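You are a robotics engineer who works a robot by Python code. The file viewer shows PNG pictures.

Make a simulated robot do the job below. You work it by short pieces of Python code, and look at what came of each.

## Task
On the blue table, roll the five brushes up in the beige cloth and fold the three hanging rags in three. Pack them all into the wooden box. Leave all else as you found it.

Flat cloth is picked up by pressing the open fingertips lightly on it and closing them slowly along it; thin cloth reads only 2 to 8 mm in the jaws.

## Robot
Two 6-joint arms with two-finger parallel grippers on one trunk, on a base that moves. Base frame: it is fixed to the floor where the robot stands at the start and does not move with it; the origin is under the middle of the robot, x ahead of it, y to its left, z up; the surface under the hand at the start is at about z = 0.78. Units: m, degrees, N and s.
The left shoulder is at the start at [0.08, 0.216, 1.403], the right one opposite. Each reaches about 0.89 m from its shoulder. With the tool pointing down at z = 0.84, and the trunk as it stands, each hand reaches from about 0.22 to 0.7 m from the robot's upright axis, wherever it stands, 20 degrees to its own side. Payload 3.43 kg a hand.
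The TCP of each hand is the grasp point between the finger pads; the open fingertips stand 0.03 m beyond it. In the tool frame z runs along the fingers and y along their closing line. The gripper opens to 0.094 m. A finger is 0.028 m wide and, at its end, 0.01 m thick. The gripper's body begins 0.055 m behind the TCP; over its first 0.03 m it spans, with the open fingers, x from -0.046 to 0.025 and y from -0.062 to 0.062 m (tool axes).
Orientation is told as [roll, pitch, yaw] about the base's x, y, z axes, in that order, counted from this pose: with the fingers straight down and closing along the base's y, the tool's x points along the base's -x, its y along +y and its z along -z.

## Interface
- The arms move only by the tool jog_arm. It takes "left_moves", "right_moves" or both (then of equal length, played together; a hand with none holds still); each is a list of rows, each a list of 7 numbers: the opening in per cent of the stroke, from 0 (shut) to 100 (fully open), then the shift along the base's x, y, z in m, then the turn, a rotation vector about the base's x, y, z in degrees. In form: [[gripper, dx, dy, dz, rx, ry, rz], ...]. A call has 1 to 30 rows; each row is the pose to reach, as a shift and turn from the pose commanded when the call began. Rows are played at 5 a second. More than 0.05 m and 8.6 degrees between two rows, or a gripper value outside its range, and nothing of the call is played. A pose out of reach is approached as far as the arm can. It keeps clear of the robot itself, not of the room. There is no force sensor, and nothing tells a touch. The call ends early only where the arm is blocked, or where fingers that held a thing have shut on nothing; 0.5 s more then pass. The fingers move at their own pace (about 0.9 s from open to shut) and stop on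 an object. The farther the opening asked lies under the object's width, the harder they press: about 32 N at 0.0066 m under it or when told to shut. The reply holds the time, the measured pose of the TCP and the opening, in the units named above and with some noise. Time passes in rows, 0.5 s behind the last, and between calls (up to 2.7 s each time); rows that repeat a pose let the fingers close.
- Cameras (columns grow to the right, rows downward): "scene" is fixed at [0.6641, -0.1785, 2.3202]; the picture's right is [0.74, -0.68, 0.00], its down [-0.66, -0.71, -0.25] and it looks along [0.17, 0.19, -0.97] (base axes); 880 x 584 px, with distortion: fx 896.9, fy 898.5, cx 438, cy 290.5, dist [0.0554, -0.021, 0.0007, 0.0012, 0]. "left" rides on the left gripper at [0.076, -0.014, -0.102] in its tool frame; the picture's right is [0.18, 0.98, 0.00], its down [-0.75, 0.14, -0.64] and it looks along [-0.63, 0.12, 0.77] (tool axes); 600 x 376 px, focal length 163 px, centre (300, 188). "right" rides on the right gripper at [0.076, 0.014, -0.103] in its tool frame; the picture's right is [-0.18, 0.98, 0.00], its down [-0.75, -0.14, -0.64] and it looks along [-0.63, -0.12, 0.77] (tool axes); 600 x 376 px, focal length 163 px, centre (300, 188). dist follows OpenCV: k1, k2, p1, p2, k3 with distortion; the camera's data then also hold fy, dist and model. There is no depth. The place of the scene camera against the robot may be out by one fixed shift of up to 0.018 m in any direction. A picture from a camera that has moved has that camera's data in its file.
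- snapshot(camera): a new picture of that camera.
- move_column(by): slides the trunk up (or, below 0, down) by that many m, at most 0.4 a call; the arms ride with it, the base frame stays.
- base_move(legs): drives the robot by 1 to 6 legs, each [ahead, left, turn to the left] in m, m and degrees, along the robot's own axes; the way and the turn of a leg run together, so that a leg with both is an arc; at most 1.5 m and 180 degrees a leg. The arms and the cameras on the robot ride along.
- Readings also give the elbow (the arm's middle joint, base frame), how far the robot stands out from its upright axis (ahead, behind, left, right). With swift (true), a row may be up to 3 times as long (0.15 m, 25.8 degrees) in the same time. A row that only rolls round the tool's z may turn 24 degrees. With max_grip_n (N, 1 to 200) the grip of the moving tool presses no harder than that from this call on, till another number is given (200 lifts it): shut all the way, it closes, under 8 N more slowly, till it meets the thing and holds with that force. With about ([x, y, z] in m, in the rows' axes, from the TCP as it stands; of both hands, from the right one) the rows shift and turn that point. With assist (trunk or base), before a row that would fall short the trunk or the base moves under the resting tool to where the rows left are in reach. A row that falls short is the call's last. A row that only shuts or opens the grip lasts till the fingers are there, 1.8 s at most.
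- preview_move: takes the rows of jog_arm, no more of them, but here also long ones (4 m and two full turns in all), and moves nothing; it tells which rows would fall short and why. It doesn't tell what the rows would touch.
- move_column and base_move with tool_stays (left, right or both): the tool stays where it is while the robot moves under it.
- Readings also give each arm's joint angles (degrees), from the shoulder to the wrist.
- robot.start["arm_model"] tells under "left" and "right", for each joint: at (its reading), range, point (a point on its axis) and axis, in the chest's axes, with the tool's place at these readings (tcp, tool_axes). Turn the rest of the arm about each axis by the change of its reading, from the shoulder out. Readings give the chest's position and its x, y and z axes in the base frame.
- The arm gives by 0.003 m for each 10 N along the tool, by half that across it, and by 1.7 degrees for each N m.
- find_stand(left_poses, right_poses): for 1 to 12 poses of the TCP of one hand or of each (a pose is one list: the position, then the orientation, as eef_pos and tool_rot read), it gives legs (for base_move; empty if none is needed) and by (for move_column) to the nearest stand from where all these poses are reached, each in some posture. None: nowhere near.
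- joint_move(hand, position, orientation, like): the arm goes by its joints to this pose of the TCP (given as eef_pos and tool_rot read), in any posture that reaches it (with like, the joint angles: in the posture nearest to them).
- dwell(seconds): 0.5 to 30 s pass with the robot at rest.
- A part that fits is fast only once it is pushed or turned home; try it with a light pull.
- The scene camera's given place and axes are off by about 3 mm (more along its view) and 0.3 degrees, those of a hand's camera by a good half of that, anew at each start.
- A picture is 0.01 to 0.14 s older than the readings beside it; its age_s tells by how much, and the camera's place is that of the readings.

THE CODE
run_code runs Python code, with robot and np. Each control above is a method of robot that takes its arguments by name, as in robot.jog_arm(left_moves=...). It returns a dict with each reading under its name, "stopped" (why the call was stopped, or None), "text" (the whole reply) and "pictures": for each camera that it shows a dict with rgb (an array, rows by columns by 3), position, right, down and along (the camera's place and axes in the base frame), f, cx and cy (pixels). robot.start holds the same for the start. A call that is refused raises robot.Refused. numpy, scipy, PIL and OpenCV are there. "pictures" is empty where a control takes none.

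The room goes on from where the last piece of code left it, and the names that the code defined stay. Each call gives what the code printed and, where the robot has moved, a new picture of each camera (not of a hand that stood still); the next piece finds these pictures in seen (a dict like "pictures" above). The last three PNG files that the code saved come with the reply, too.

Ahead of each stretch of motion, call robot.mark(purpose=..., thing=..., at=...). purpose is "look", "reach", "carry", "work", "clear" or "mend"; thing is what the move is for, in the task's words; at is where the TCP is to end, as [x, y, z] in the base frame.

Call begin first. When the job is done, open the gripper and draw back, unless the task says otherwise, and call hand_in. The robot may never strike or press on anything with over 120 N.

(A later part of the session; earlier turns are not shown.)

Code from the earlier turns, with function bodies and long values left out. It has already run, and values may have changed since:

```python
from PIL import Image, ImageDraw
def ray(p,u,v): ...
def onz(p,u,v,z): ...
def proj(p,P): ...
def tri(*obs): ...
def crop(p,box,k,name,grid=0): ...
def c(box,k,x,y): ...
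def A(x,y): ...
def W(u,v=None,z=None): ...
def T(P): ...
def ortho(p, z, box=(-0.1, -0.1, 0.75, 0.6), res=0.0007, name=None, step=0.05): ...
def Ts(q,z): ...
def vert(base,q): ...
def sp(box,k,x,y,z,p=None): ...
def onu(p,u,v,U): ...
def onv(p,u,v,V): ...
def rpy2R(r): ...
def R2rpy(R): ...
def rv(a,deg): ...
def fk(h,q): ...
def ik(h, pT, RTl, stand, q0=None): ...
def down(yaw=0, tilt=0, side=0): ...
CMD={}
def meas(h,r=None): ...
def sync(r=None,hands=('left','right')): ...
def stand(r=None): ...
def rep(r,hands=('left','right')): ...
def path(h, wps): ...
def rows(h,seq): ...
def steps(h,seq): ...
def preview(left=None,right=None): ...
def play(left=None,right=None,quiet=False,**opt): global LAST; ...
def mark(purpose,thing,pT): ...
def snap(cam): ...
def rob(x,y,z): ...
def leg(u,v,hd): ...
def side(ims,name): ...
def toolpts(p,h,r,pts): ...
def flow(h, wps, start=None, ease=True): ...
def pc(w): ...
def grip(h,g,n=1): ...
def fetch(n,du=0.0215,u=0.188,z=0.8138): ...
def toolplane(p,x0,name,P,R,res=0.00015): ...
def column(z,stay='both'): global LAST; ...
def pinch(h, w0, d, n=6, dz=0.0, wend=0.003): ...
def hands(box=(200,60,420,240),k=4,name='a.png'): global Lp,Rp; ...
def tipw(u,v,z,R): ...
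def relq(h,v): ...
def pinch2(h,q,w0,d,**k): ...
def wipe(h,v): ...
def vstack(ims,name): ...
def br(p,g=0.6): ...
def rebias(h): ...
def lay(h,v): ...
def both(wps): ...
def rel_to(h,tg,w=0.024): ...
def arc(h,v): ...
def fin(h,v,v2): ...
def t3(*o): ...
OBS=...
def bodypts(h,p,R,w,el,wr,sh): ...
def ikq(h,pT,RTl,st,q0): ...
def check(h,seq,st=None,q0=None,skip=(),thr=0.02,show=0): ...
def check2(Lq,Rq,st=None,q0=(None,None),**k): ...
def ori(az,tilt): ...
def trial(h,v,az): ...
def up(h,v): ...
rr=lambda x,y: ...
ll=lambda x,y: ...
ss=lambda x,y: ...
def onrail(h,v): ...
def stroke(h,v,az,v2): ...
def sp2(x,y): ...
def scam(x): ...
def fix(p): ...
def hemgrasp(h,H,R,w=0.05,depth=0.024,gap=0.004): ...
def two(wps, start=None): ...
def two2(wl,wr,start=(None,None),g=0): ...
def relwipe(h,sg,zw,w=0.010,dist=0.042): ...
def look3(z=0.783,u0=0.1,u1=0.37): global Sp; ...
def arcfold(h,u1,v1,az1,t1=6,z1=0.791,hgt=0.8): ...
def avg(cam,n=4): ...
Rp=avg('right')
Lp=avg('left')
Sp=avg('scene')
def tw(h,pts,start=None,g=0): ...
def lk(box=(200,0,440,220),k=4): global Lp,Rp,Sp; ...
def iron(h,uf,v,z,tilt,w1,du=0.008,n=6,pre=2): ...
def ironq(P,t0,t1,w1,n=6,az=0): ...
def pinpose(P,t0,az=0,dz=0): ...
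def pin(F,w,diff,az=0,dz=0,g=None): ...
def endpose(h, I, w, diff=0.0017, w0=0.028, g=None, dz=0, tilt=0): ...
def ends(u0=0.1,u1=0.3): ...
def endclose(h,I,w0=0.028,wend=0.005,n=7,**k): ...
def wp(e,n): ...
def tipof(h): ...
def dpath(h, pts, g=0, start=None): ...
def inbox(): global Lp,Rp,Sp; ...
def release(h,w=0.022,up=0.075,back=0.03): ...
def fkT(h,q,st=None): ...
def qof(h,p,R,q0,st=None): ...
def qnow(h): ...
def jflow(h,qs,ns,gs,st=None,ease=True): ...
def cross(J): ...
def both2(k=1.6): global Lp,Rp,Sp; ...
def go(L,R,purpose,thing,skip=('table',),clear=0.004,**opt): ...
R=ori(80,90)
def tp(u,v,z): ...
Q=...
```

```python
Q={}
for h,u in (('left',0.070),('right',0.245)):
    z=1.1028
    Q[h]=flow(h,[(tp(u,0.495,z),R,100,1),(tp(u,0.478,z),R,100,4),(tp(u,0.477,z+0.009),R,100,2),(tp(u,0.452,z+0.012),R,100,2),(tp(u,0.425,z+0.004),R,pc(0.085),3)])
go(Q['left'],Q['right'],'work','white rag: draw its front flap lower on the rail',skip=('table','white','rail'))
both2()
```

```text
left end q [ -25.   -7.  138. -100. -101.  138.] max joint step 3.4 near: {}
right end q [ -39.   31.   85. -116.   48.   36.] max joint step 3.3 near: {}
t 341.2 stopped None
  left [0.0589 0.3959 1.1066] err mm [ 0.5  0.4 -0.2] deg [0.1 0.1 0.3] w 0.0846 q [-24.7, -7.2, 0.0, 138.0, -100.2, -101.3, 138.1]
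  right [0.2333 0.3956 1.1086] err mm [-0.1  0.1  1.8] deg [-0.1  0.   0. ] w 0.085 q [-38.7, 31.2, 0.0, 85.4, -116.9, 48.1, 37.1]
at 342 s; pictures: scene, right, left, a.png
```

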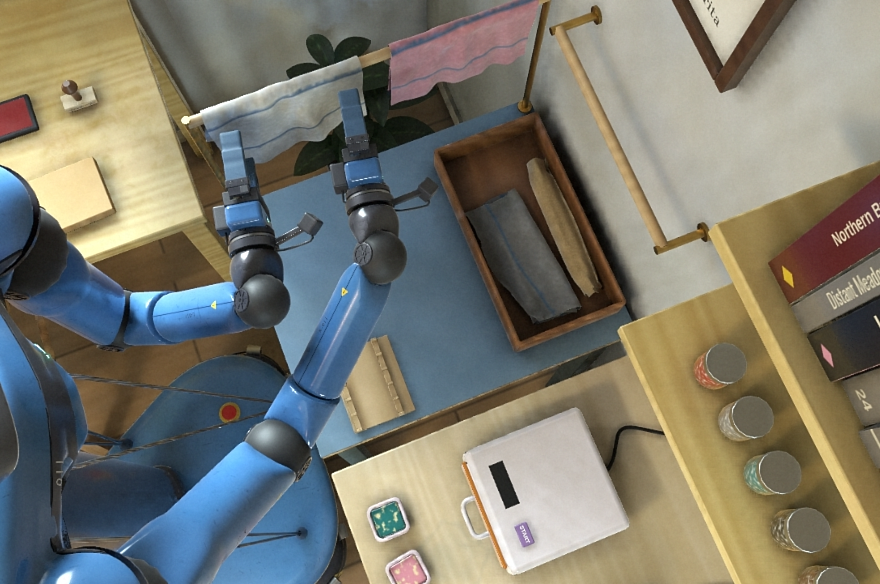

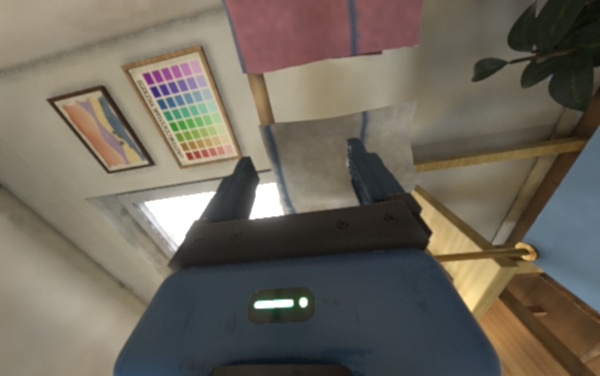

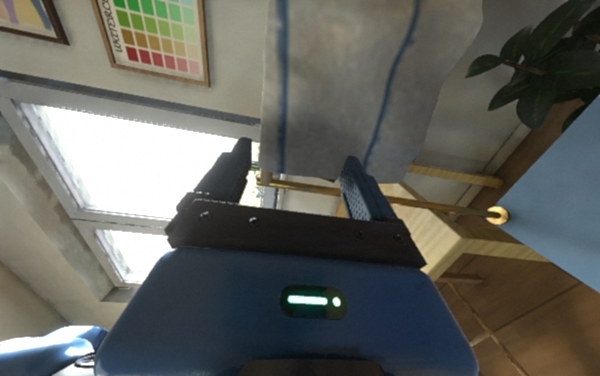

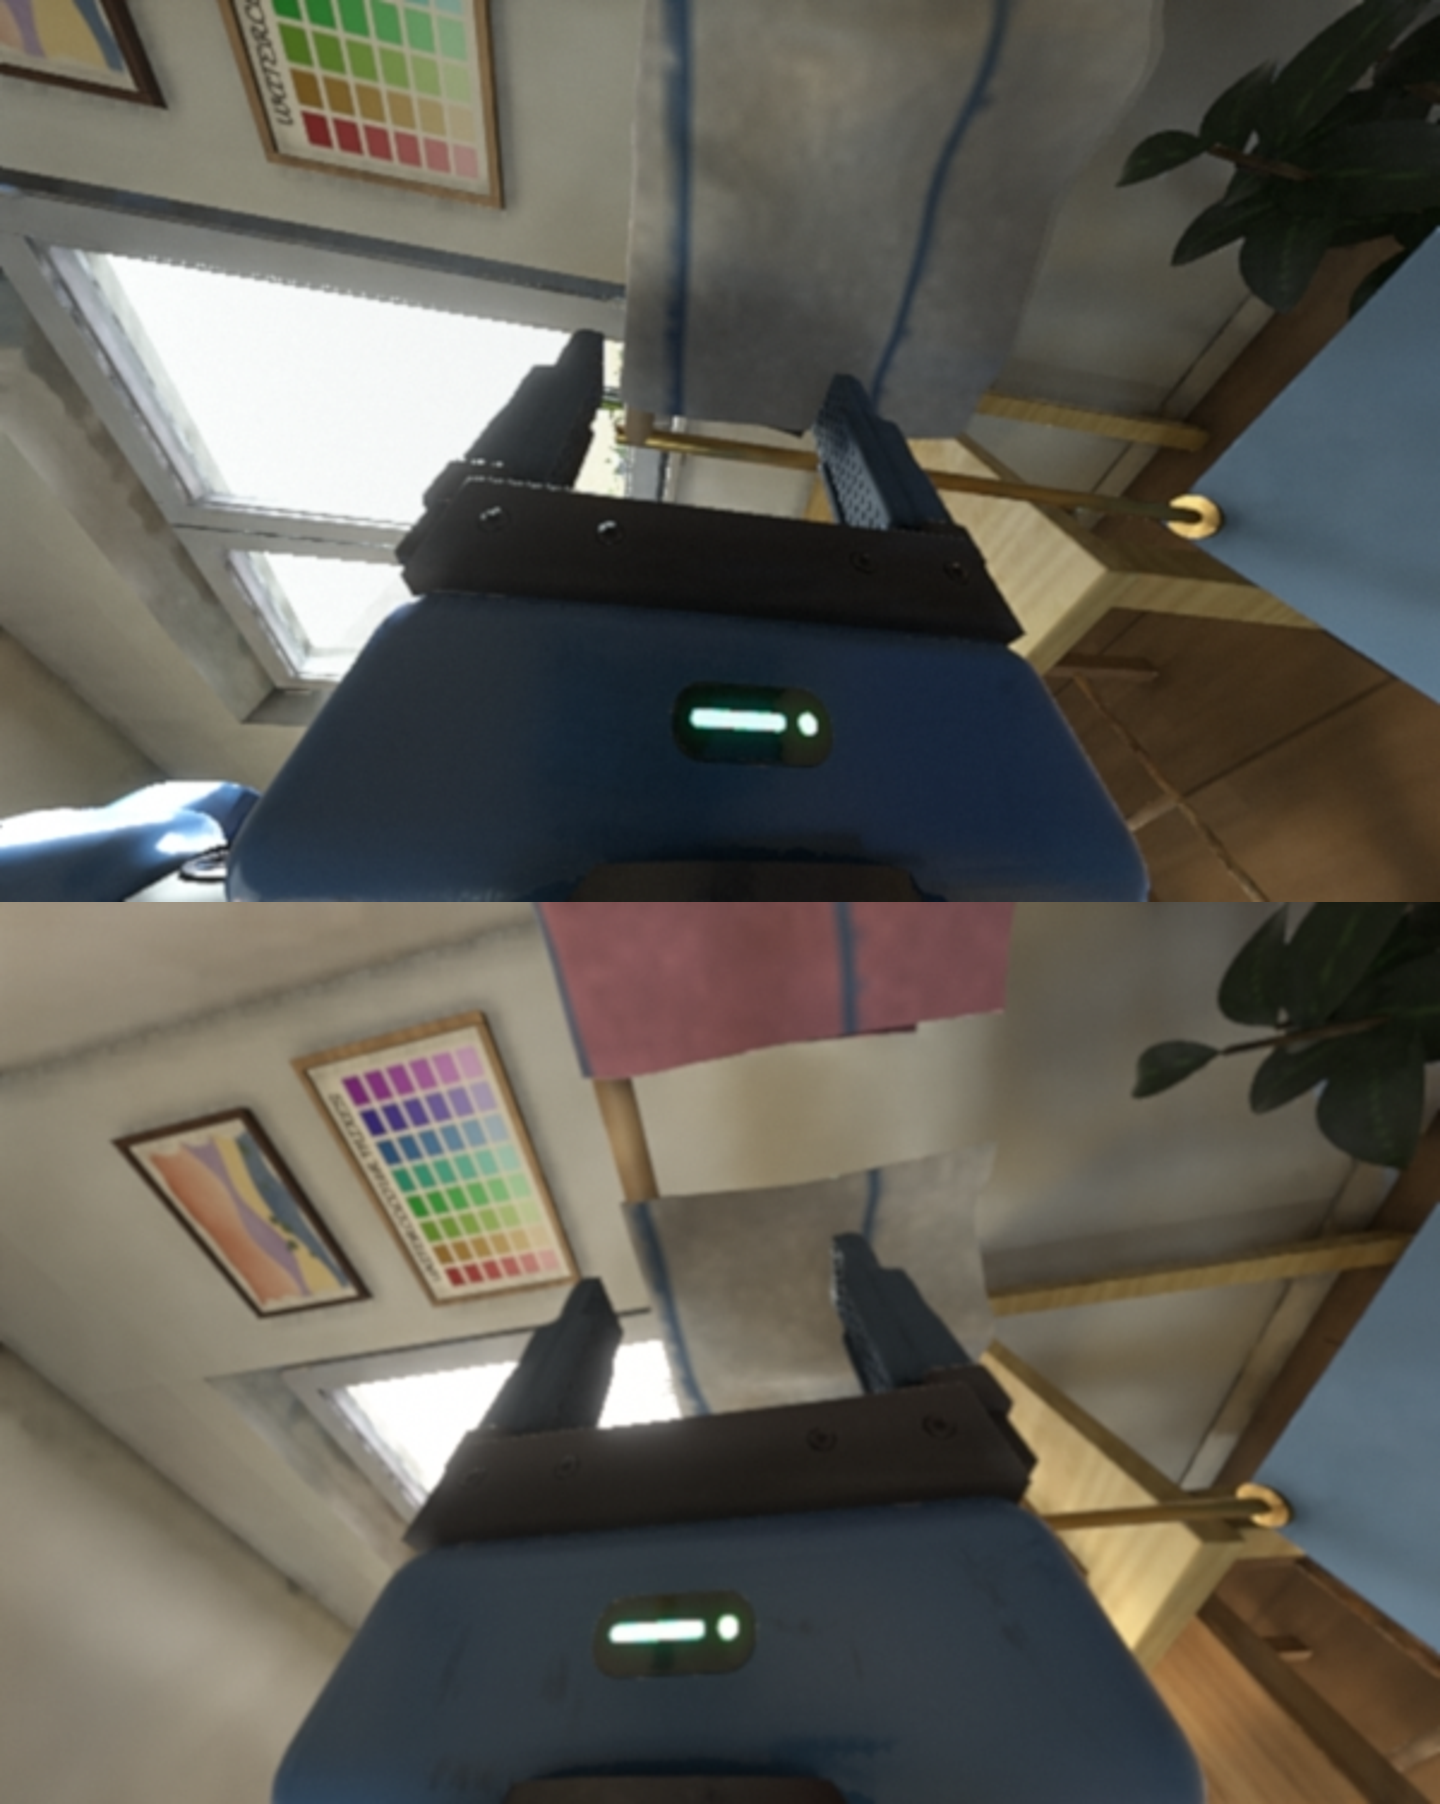

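```python
L1,R1,S1=Lp,Rp,Sp
mark('reach','white rag: corners of its front hem',np.array([0.245,0.41,0.95]))
sv=dict(CMD); z0=stand()[3]
LAST=robot.move_column(by=-0.115); dz=stand()[3]-z0; print(stand(),LAST['stopped'])
sync(); rep(LAST)
Rg=ori(80,114)
Q={h:flow(h,[(tipw(u,0.418,0.972,Rg),Rg,pc(0.06),5)]) for h,u in (('left',0.043),('right',0.237))}
go(Q['left'],Q['right'],'reach','white rag: corners of its front hem')
both2()
```

```text
(np.float64(-0.28887158754369746), np.float64(0.08606123349095073), np.float64(-0.21307406165874454), np.float64(1.1756)) None
t 344.1 stopped None
  left [0.0587 0.3955 0.9933] err mm [0. 0. 0.] deg [0. 0. 0.] w 0.0846 q [-24.7, -7.0, 0.0, 138.2, -100.3, -101.3, 137.7]
  right [0.2332 0.3952 0.994 ] err mm [0. 0. 0.] deg [0. 0. 0.] w 0.085 q [-38.7, 31.2, 0.0, 85.4, -117.0, 48.1, 37.1]
left end q [ -24.  -19.  125. -117.  -95.  159.] max joint step 4.6 near: {}
right end q [-40.  29.  67. -61.  43. -18.] max joint step 12.6 near: {}
t 345.4 stopped None
  left [0.0387 0.3908 0.9588] err mm [ 0.4 -0.2 -1. ] deg [-0.4  0.1 -0.3] w 0.0597 q [-24.0, -18.7, 0.0, 125.5, -116.7, -95.4, 159.1]
  right [0.232  0.3912 0.959 ] err mm [-0.2  0.2 -0.8] deg [-0.1  0.1  0.2] w 0.0597 q [-39.6, 29.3, 0.0, 67.0, -61.3, 42.8, -17.4]
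at 345 s; pictures: scene, right, left, a.png
```

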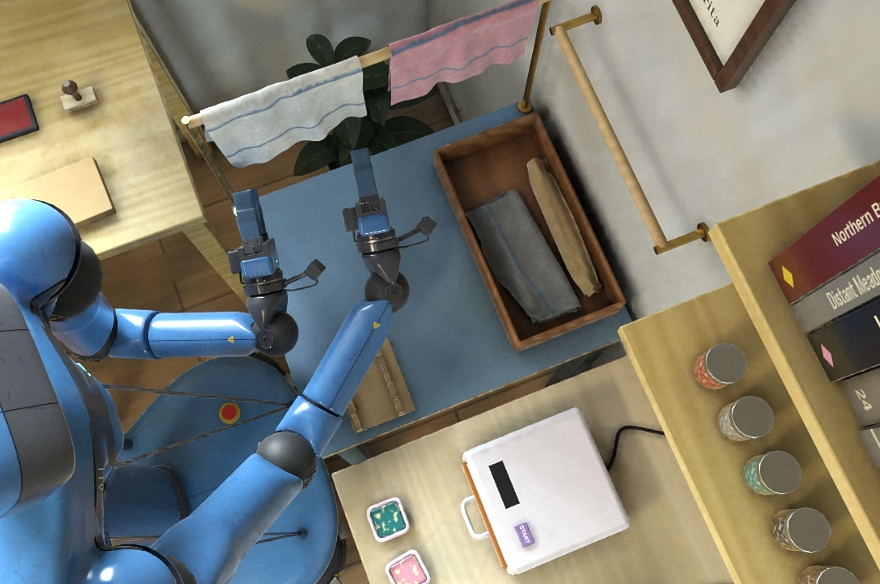

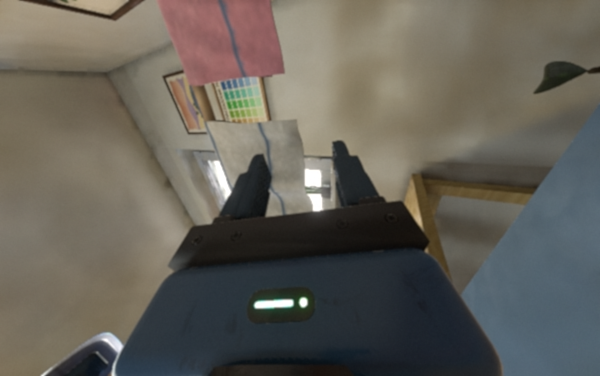

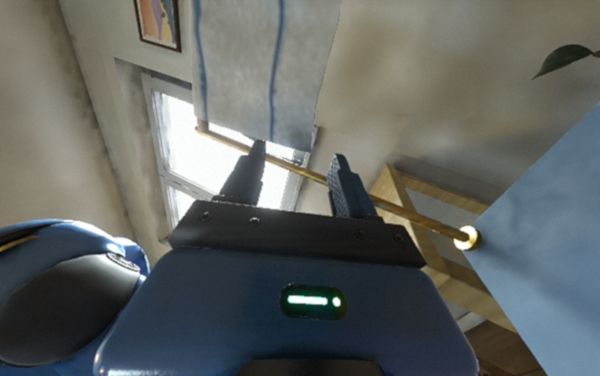

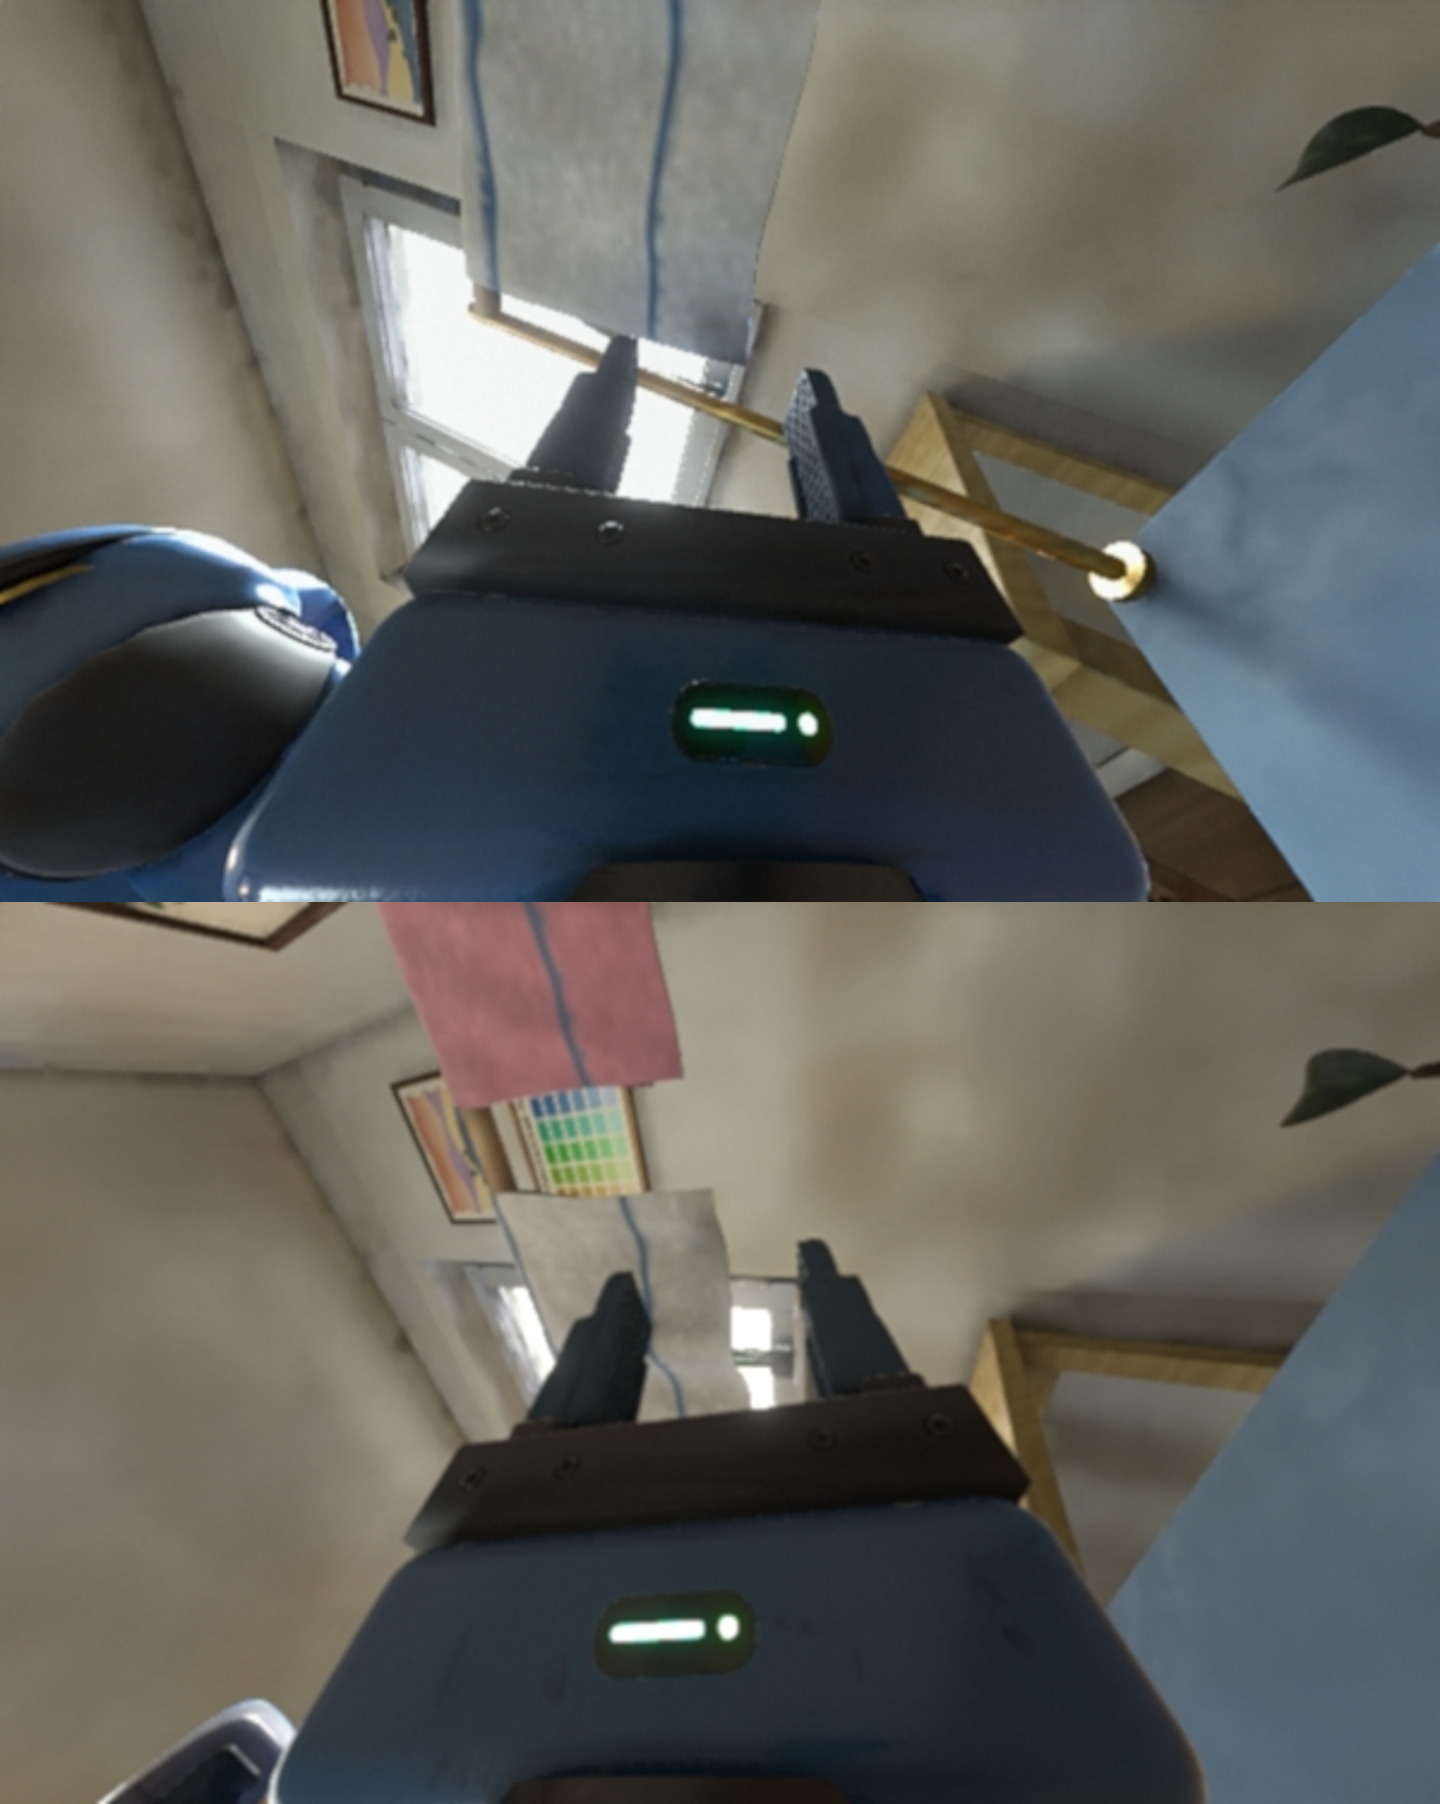

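```python
def cr(p,box,k,grid=10):
    crop(p,box,k,'_t.png',grid); return Image.open('_t.png').copy()
side([cr(br(Lp),(250,70,350,170),9),cr(br(L1),(350,110,450,210),9)],'a.png')
side([cr(br(Rp),(240,100,340,200),9),cr(br(R1),(340,80,440,180),9)],'b.png')
crop(br(Sp),(190,80,390,190),9,'c.png',10)
```

```text
at 345 s; pictures: _t.png, b.png, c.png
```

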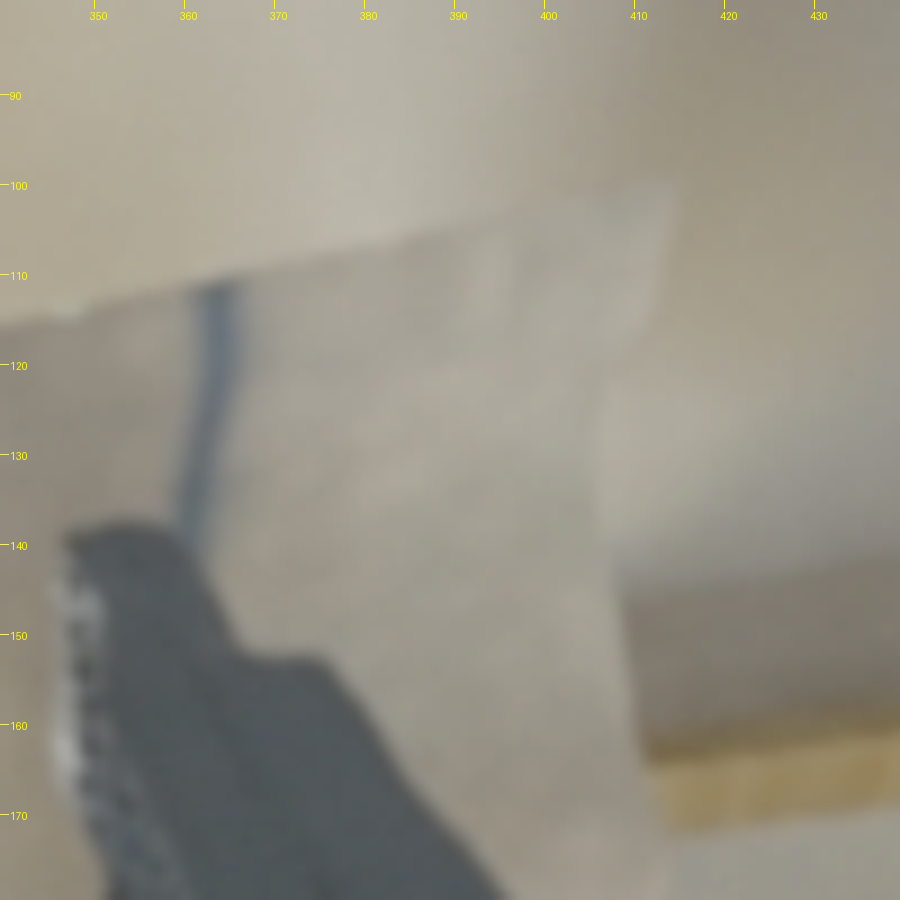

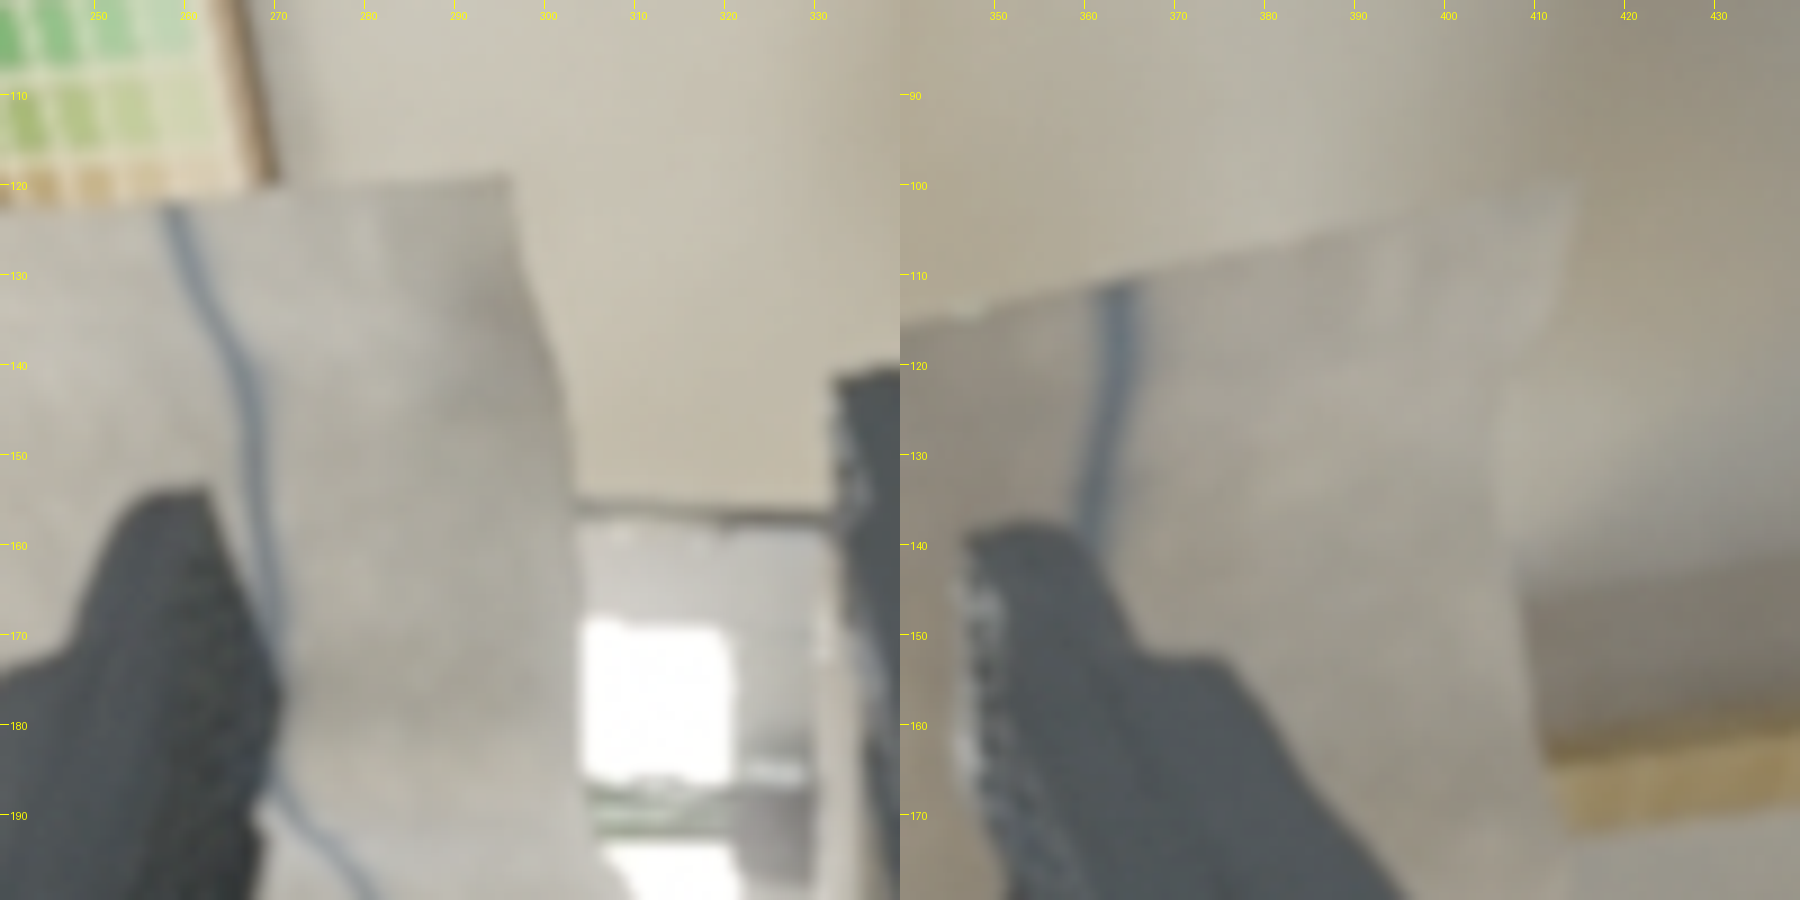

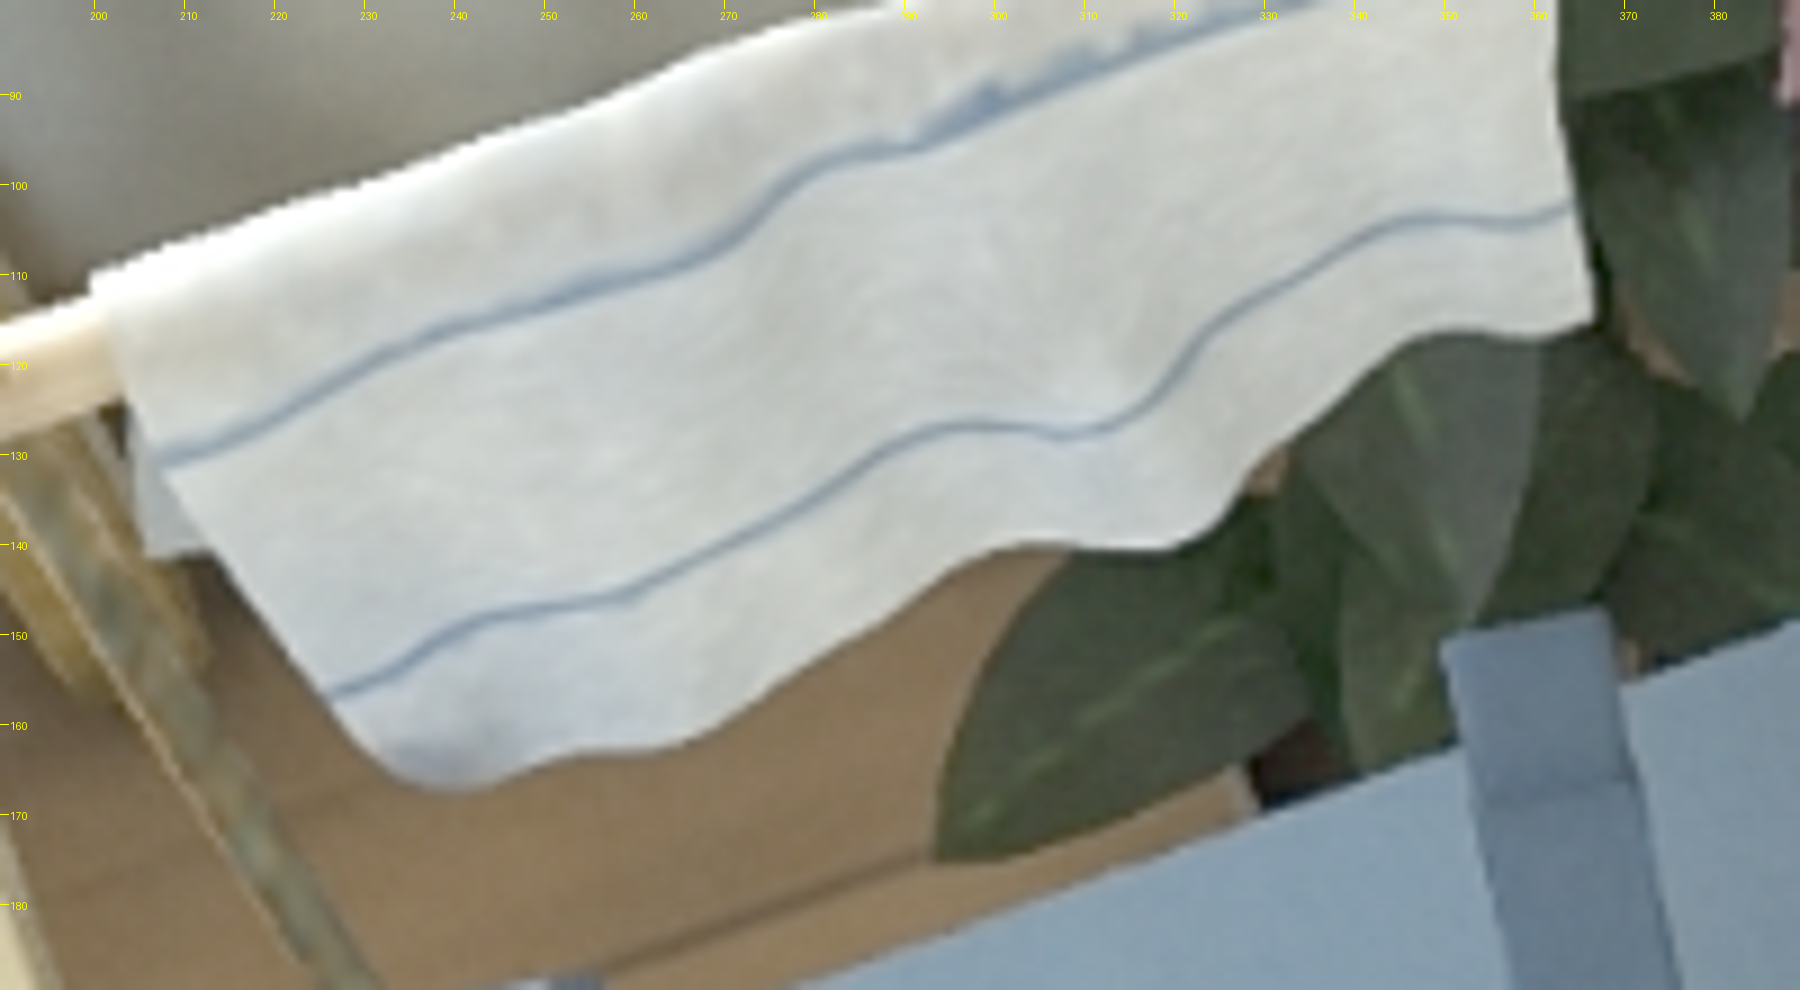

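View /tmp/a.png

```text
The path /tmp/a.png does not exist. Please provide a valid path.
```

```python
def cr(p,box,k,grid=10):
    im=Image.fromarray(p['rgb']).crop(box); im=im.resize((im.width*k,im.height*k),Image.BICUBIC); d=ImageDraw.Draw(im)
    for u in range((box[0]//grid+1)*grid,box[2],grid):
        d.line([((u-box[0]+.5)*k,0),((u-box[0]+.5)*k,8)],fill='yellow'); d.text(((u-box[0])*k,10),str(u),fill='yellow')
    for v in range((box[1]//grid+1)*grid,box[3],grid):
        d.line([(0,(v-box[1]+.5)*k),(8,(v-box[1]+.5)*k)],fill='yellow'); d.text((10,(v-box[1])*k),str(v),fill='yellow')
    return im
side([cr(Lp,(250,70,350,170),9),cr(br(L1),(350,110,450,210),9)],'a.png')
```

```text
at 345 s; pictures: a.png
```

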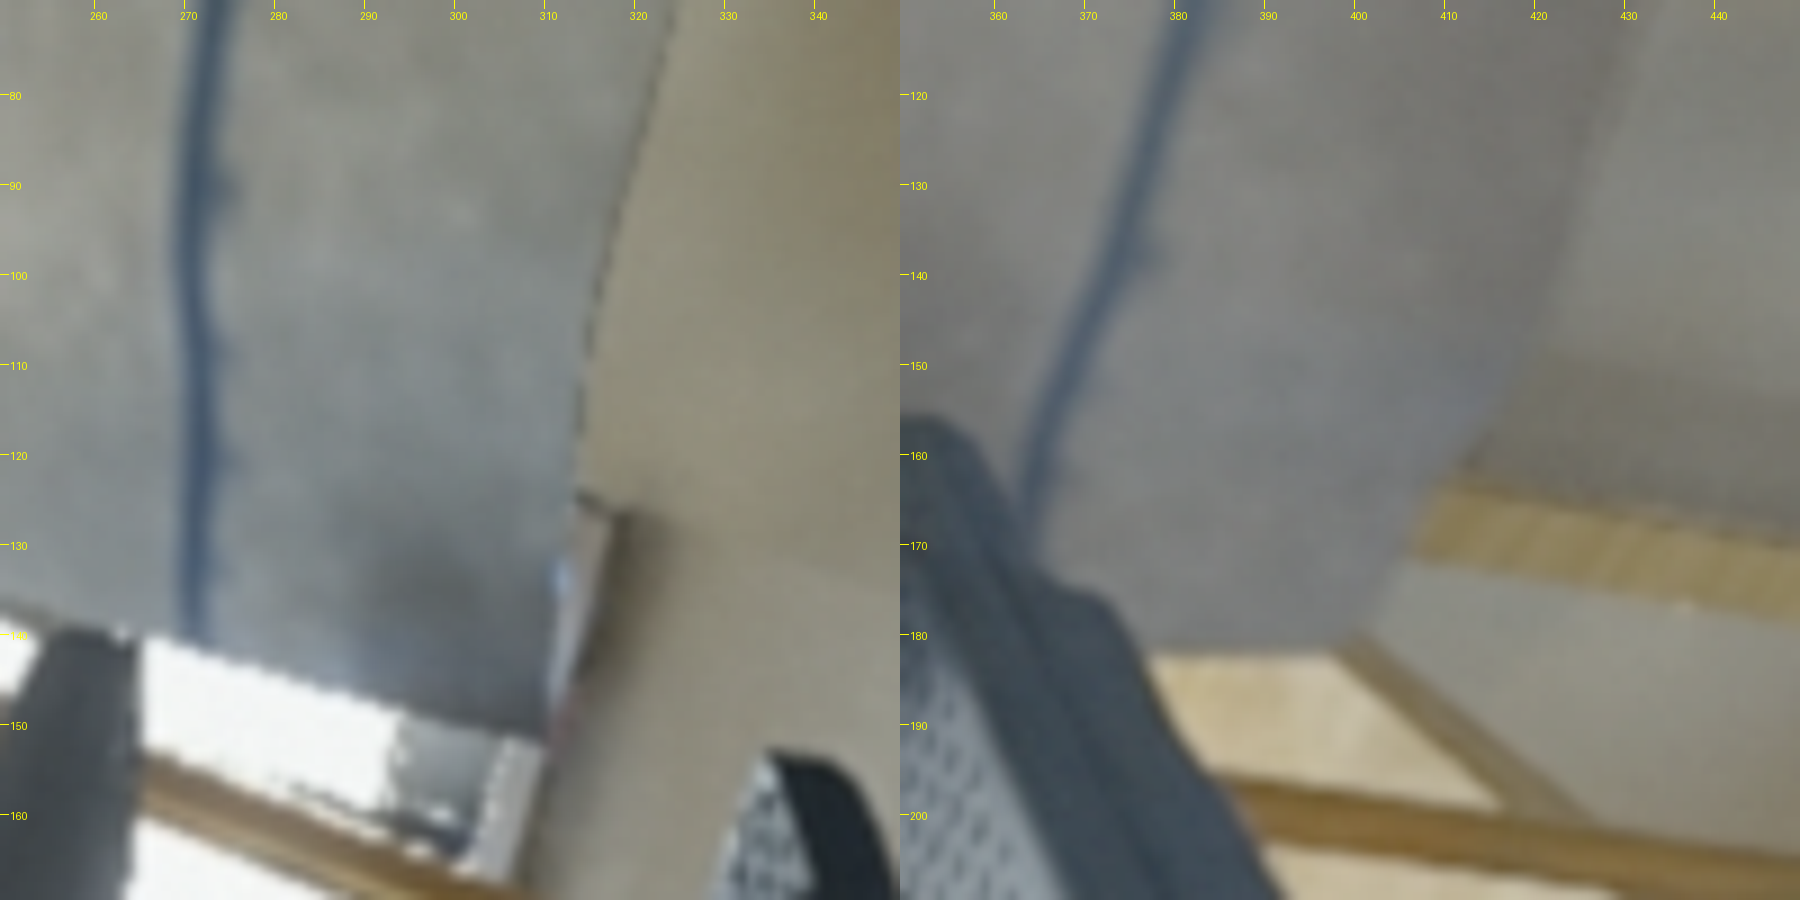

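```python
print('far corner',t3((Rp,296,119.3),(R1,415,99.5),(Sp,366.3,115.3)))
print('near corner',t3((Lp,310,152),(L1,399,182)),t3((Lp,310,152),(L1,399,182),(Sp,232,165)))
print('stripe near',t3((Lp,270.7,140.5),(Sp,226,157)),'stripe far',t3((Rp,258.7,122),(R1,363.5,110.5),(Sp,364,102.5)))
def curve3(S,spts,H,hpts):
    hp=np.array(hpts,float); hh=np.concatenate([np.linspace(a,b,40) for a,b in zip(hp,hp[1:])])
    out=[]
    for s in spts:
        zs=np.arange(0.94,1.03,0.0005); P=np.array([onz(S,s[0],s[1],z) for z in zs]); q=proj(H,P)
        d=np.linalg.norm(q[:,None]-hh[None],axis=2).min(1); k=d.argmin(); out.append(T(P[k])); print(s,T(P[k]).round(4),round(d[k],2))
    return np.array(out)
curve3(Sp,[(233,165.7),(238,167.3),(244,166.5),(250,164),(258,163)],Lp,[(310,152),(311.8,135),(313.5,122),(315,107),(318,93),(324.5,70)])
curve3(Sp,[(366,115.3),(360,117),(352,116.3),(346,117.5),(340,123)],Rp,[(296,119.3),(297.5,128),(302,142),(303.5,156),(304.5,185)]);
```

```text
far corner (array([0.2659, 0.4591, 0.9925]), [0.001, 0.0021, 0.0019])
near corner (array([0.0426, 0.4605, 0.9755]), [0.0011, 0.0011]) (array([0.0407, 0.4615, 0.9752]), [0.0009, 0.0027, 0.0031])
stripe near (array([0.0382, 0.4539, 1.0244]), [0.0015, 0.0015]) stripe far (array([0.2654, 0.4566, 1.0412]), [0.0008, 0.0016, 0.0015])
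(233, 165.7) [0.0387 0.4592 0.9755] 2.66
(238, 167.3) [0.0452 0.4543 0.9745] 0.08
(244, 166.5) [0.0546 0.4517 0.9755] 0.23
(250, 164) [0.0649 0.4514 0.9775] 0.1
(258, 163) [0.0774 0.448  0.9785] 0.14
(366, 115.3) [0.2647 0.4581 0.991 ] 0.14
(360, 117) [0.2548 0.459  0.9905] 0.2
(352, 116.3) [0.2432 0.4645 0.991 ] 0.23
(346, 117.5) [0.2336 0.4662 0.9905] 0.26
(340, 123) [0.2216 0.4617 0.9885] 0.34
at 345 s; pictures: none, as the robot has not moved
```

```python
qL=hemgrasp('left',(0.0575,0.453,0.9758),Rg,w=0.058); qR=hemgrasp('right',(0.249,0.461,0.991),Rg,w=0.058)
go(qL,qR,'reach','white rag: corners of its front hem',skip=('table','white'),max_grip_n=15)
both2(); side([cr(br(Lp),(230,80,370,200),7),cr(br(Rp),(230,80,370,200),7)],'b.png')
```

```text
left end q [ -12.  -17.  131. -113.  -82.  157.] max joint step 3.4 near: {}
right end q [-43.  39.  60. -62.  39. -17.] max joint step 2.7 near: {}
t 352.4 stopped None
  left [0.0546 0.4378 0.9948] err mm [-0.2  0.2 -1.4] deg [-0.2  0.  -0.2] w 0.002 q [-11.7, -17.1, 0.0, 130.8, -112.6, -82.1, 157.6]
  right [0.2466 0.446  1.0107] err mm [ 0.3  0.4 -0.7] deg [-0.2  0.1  0.2] w 0.0097 q [-42.9, 39.1, 0.0, 59.5, -62.4, 38.9, -16.6]
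at 352 s; pictures: scene, right, left, a.png, b.png
```

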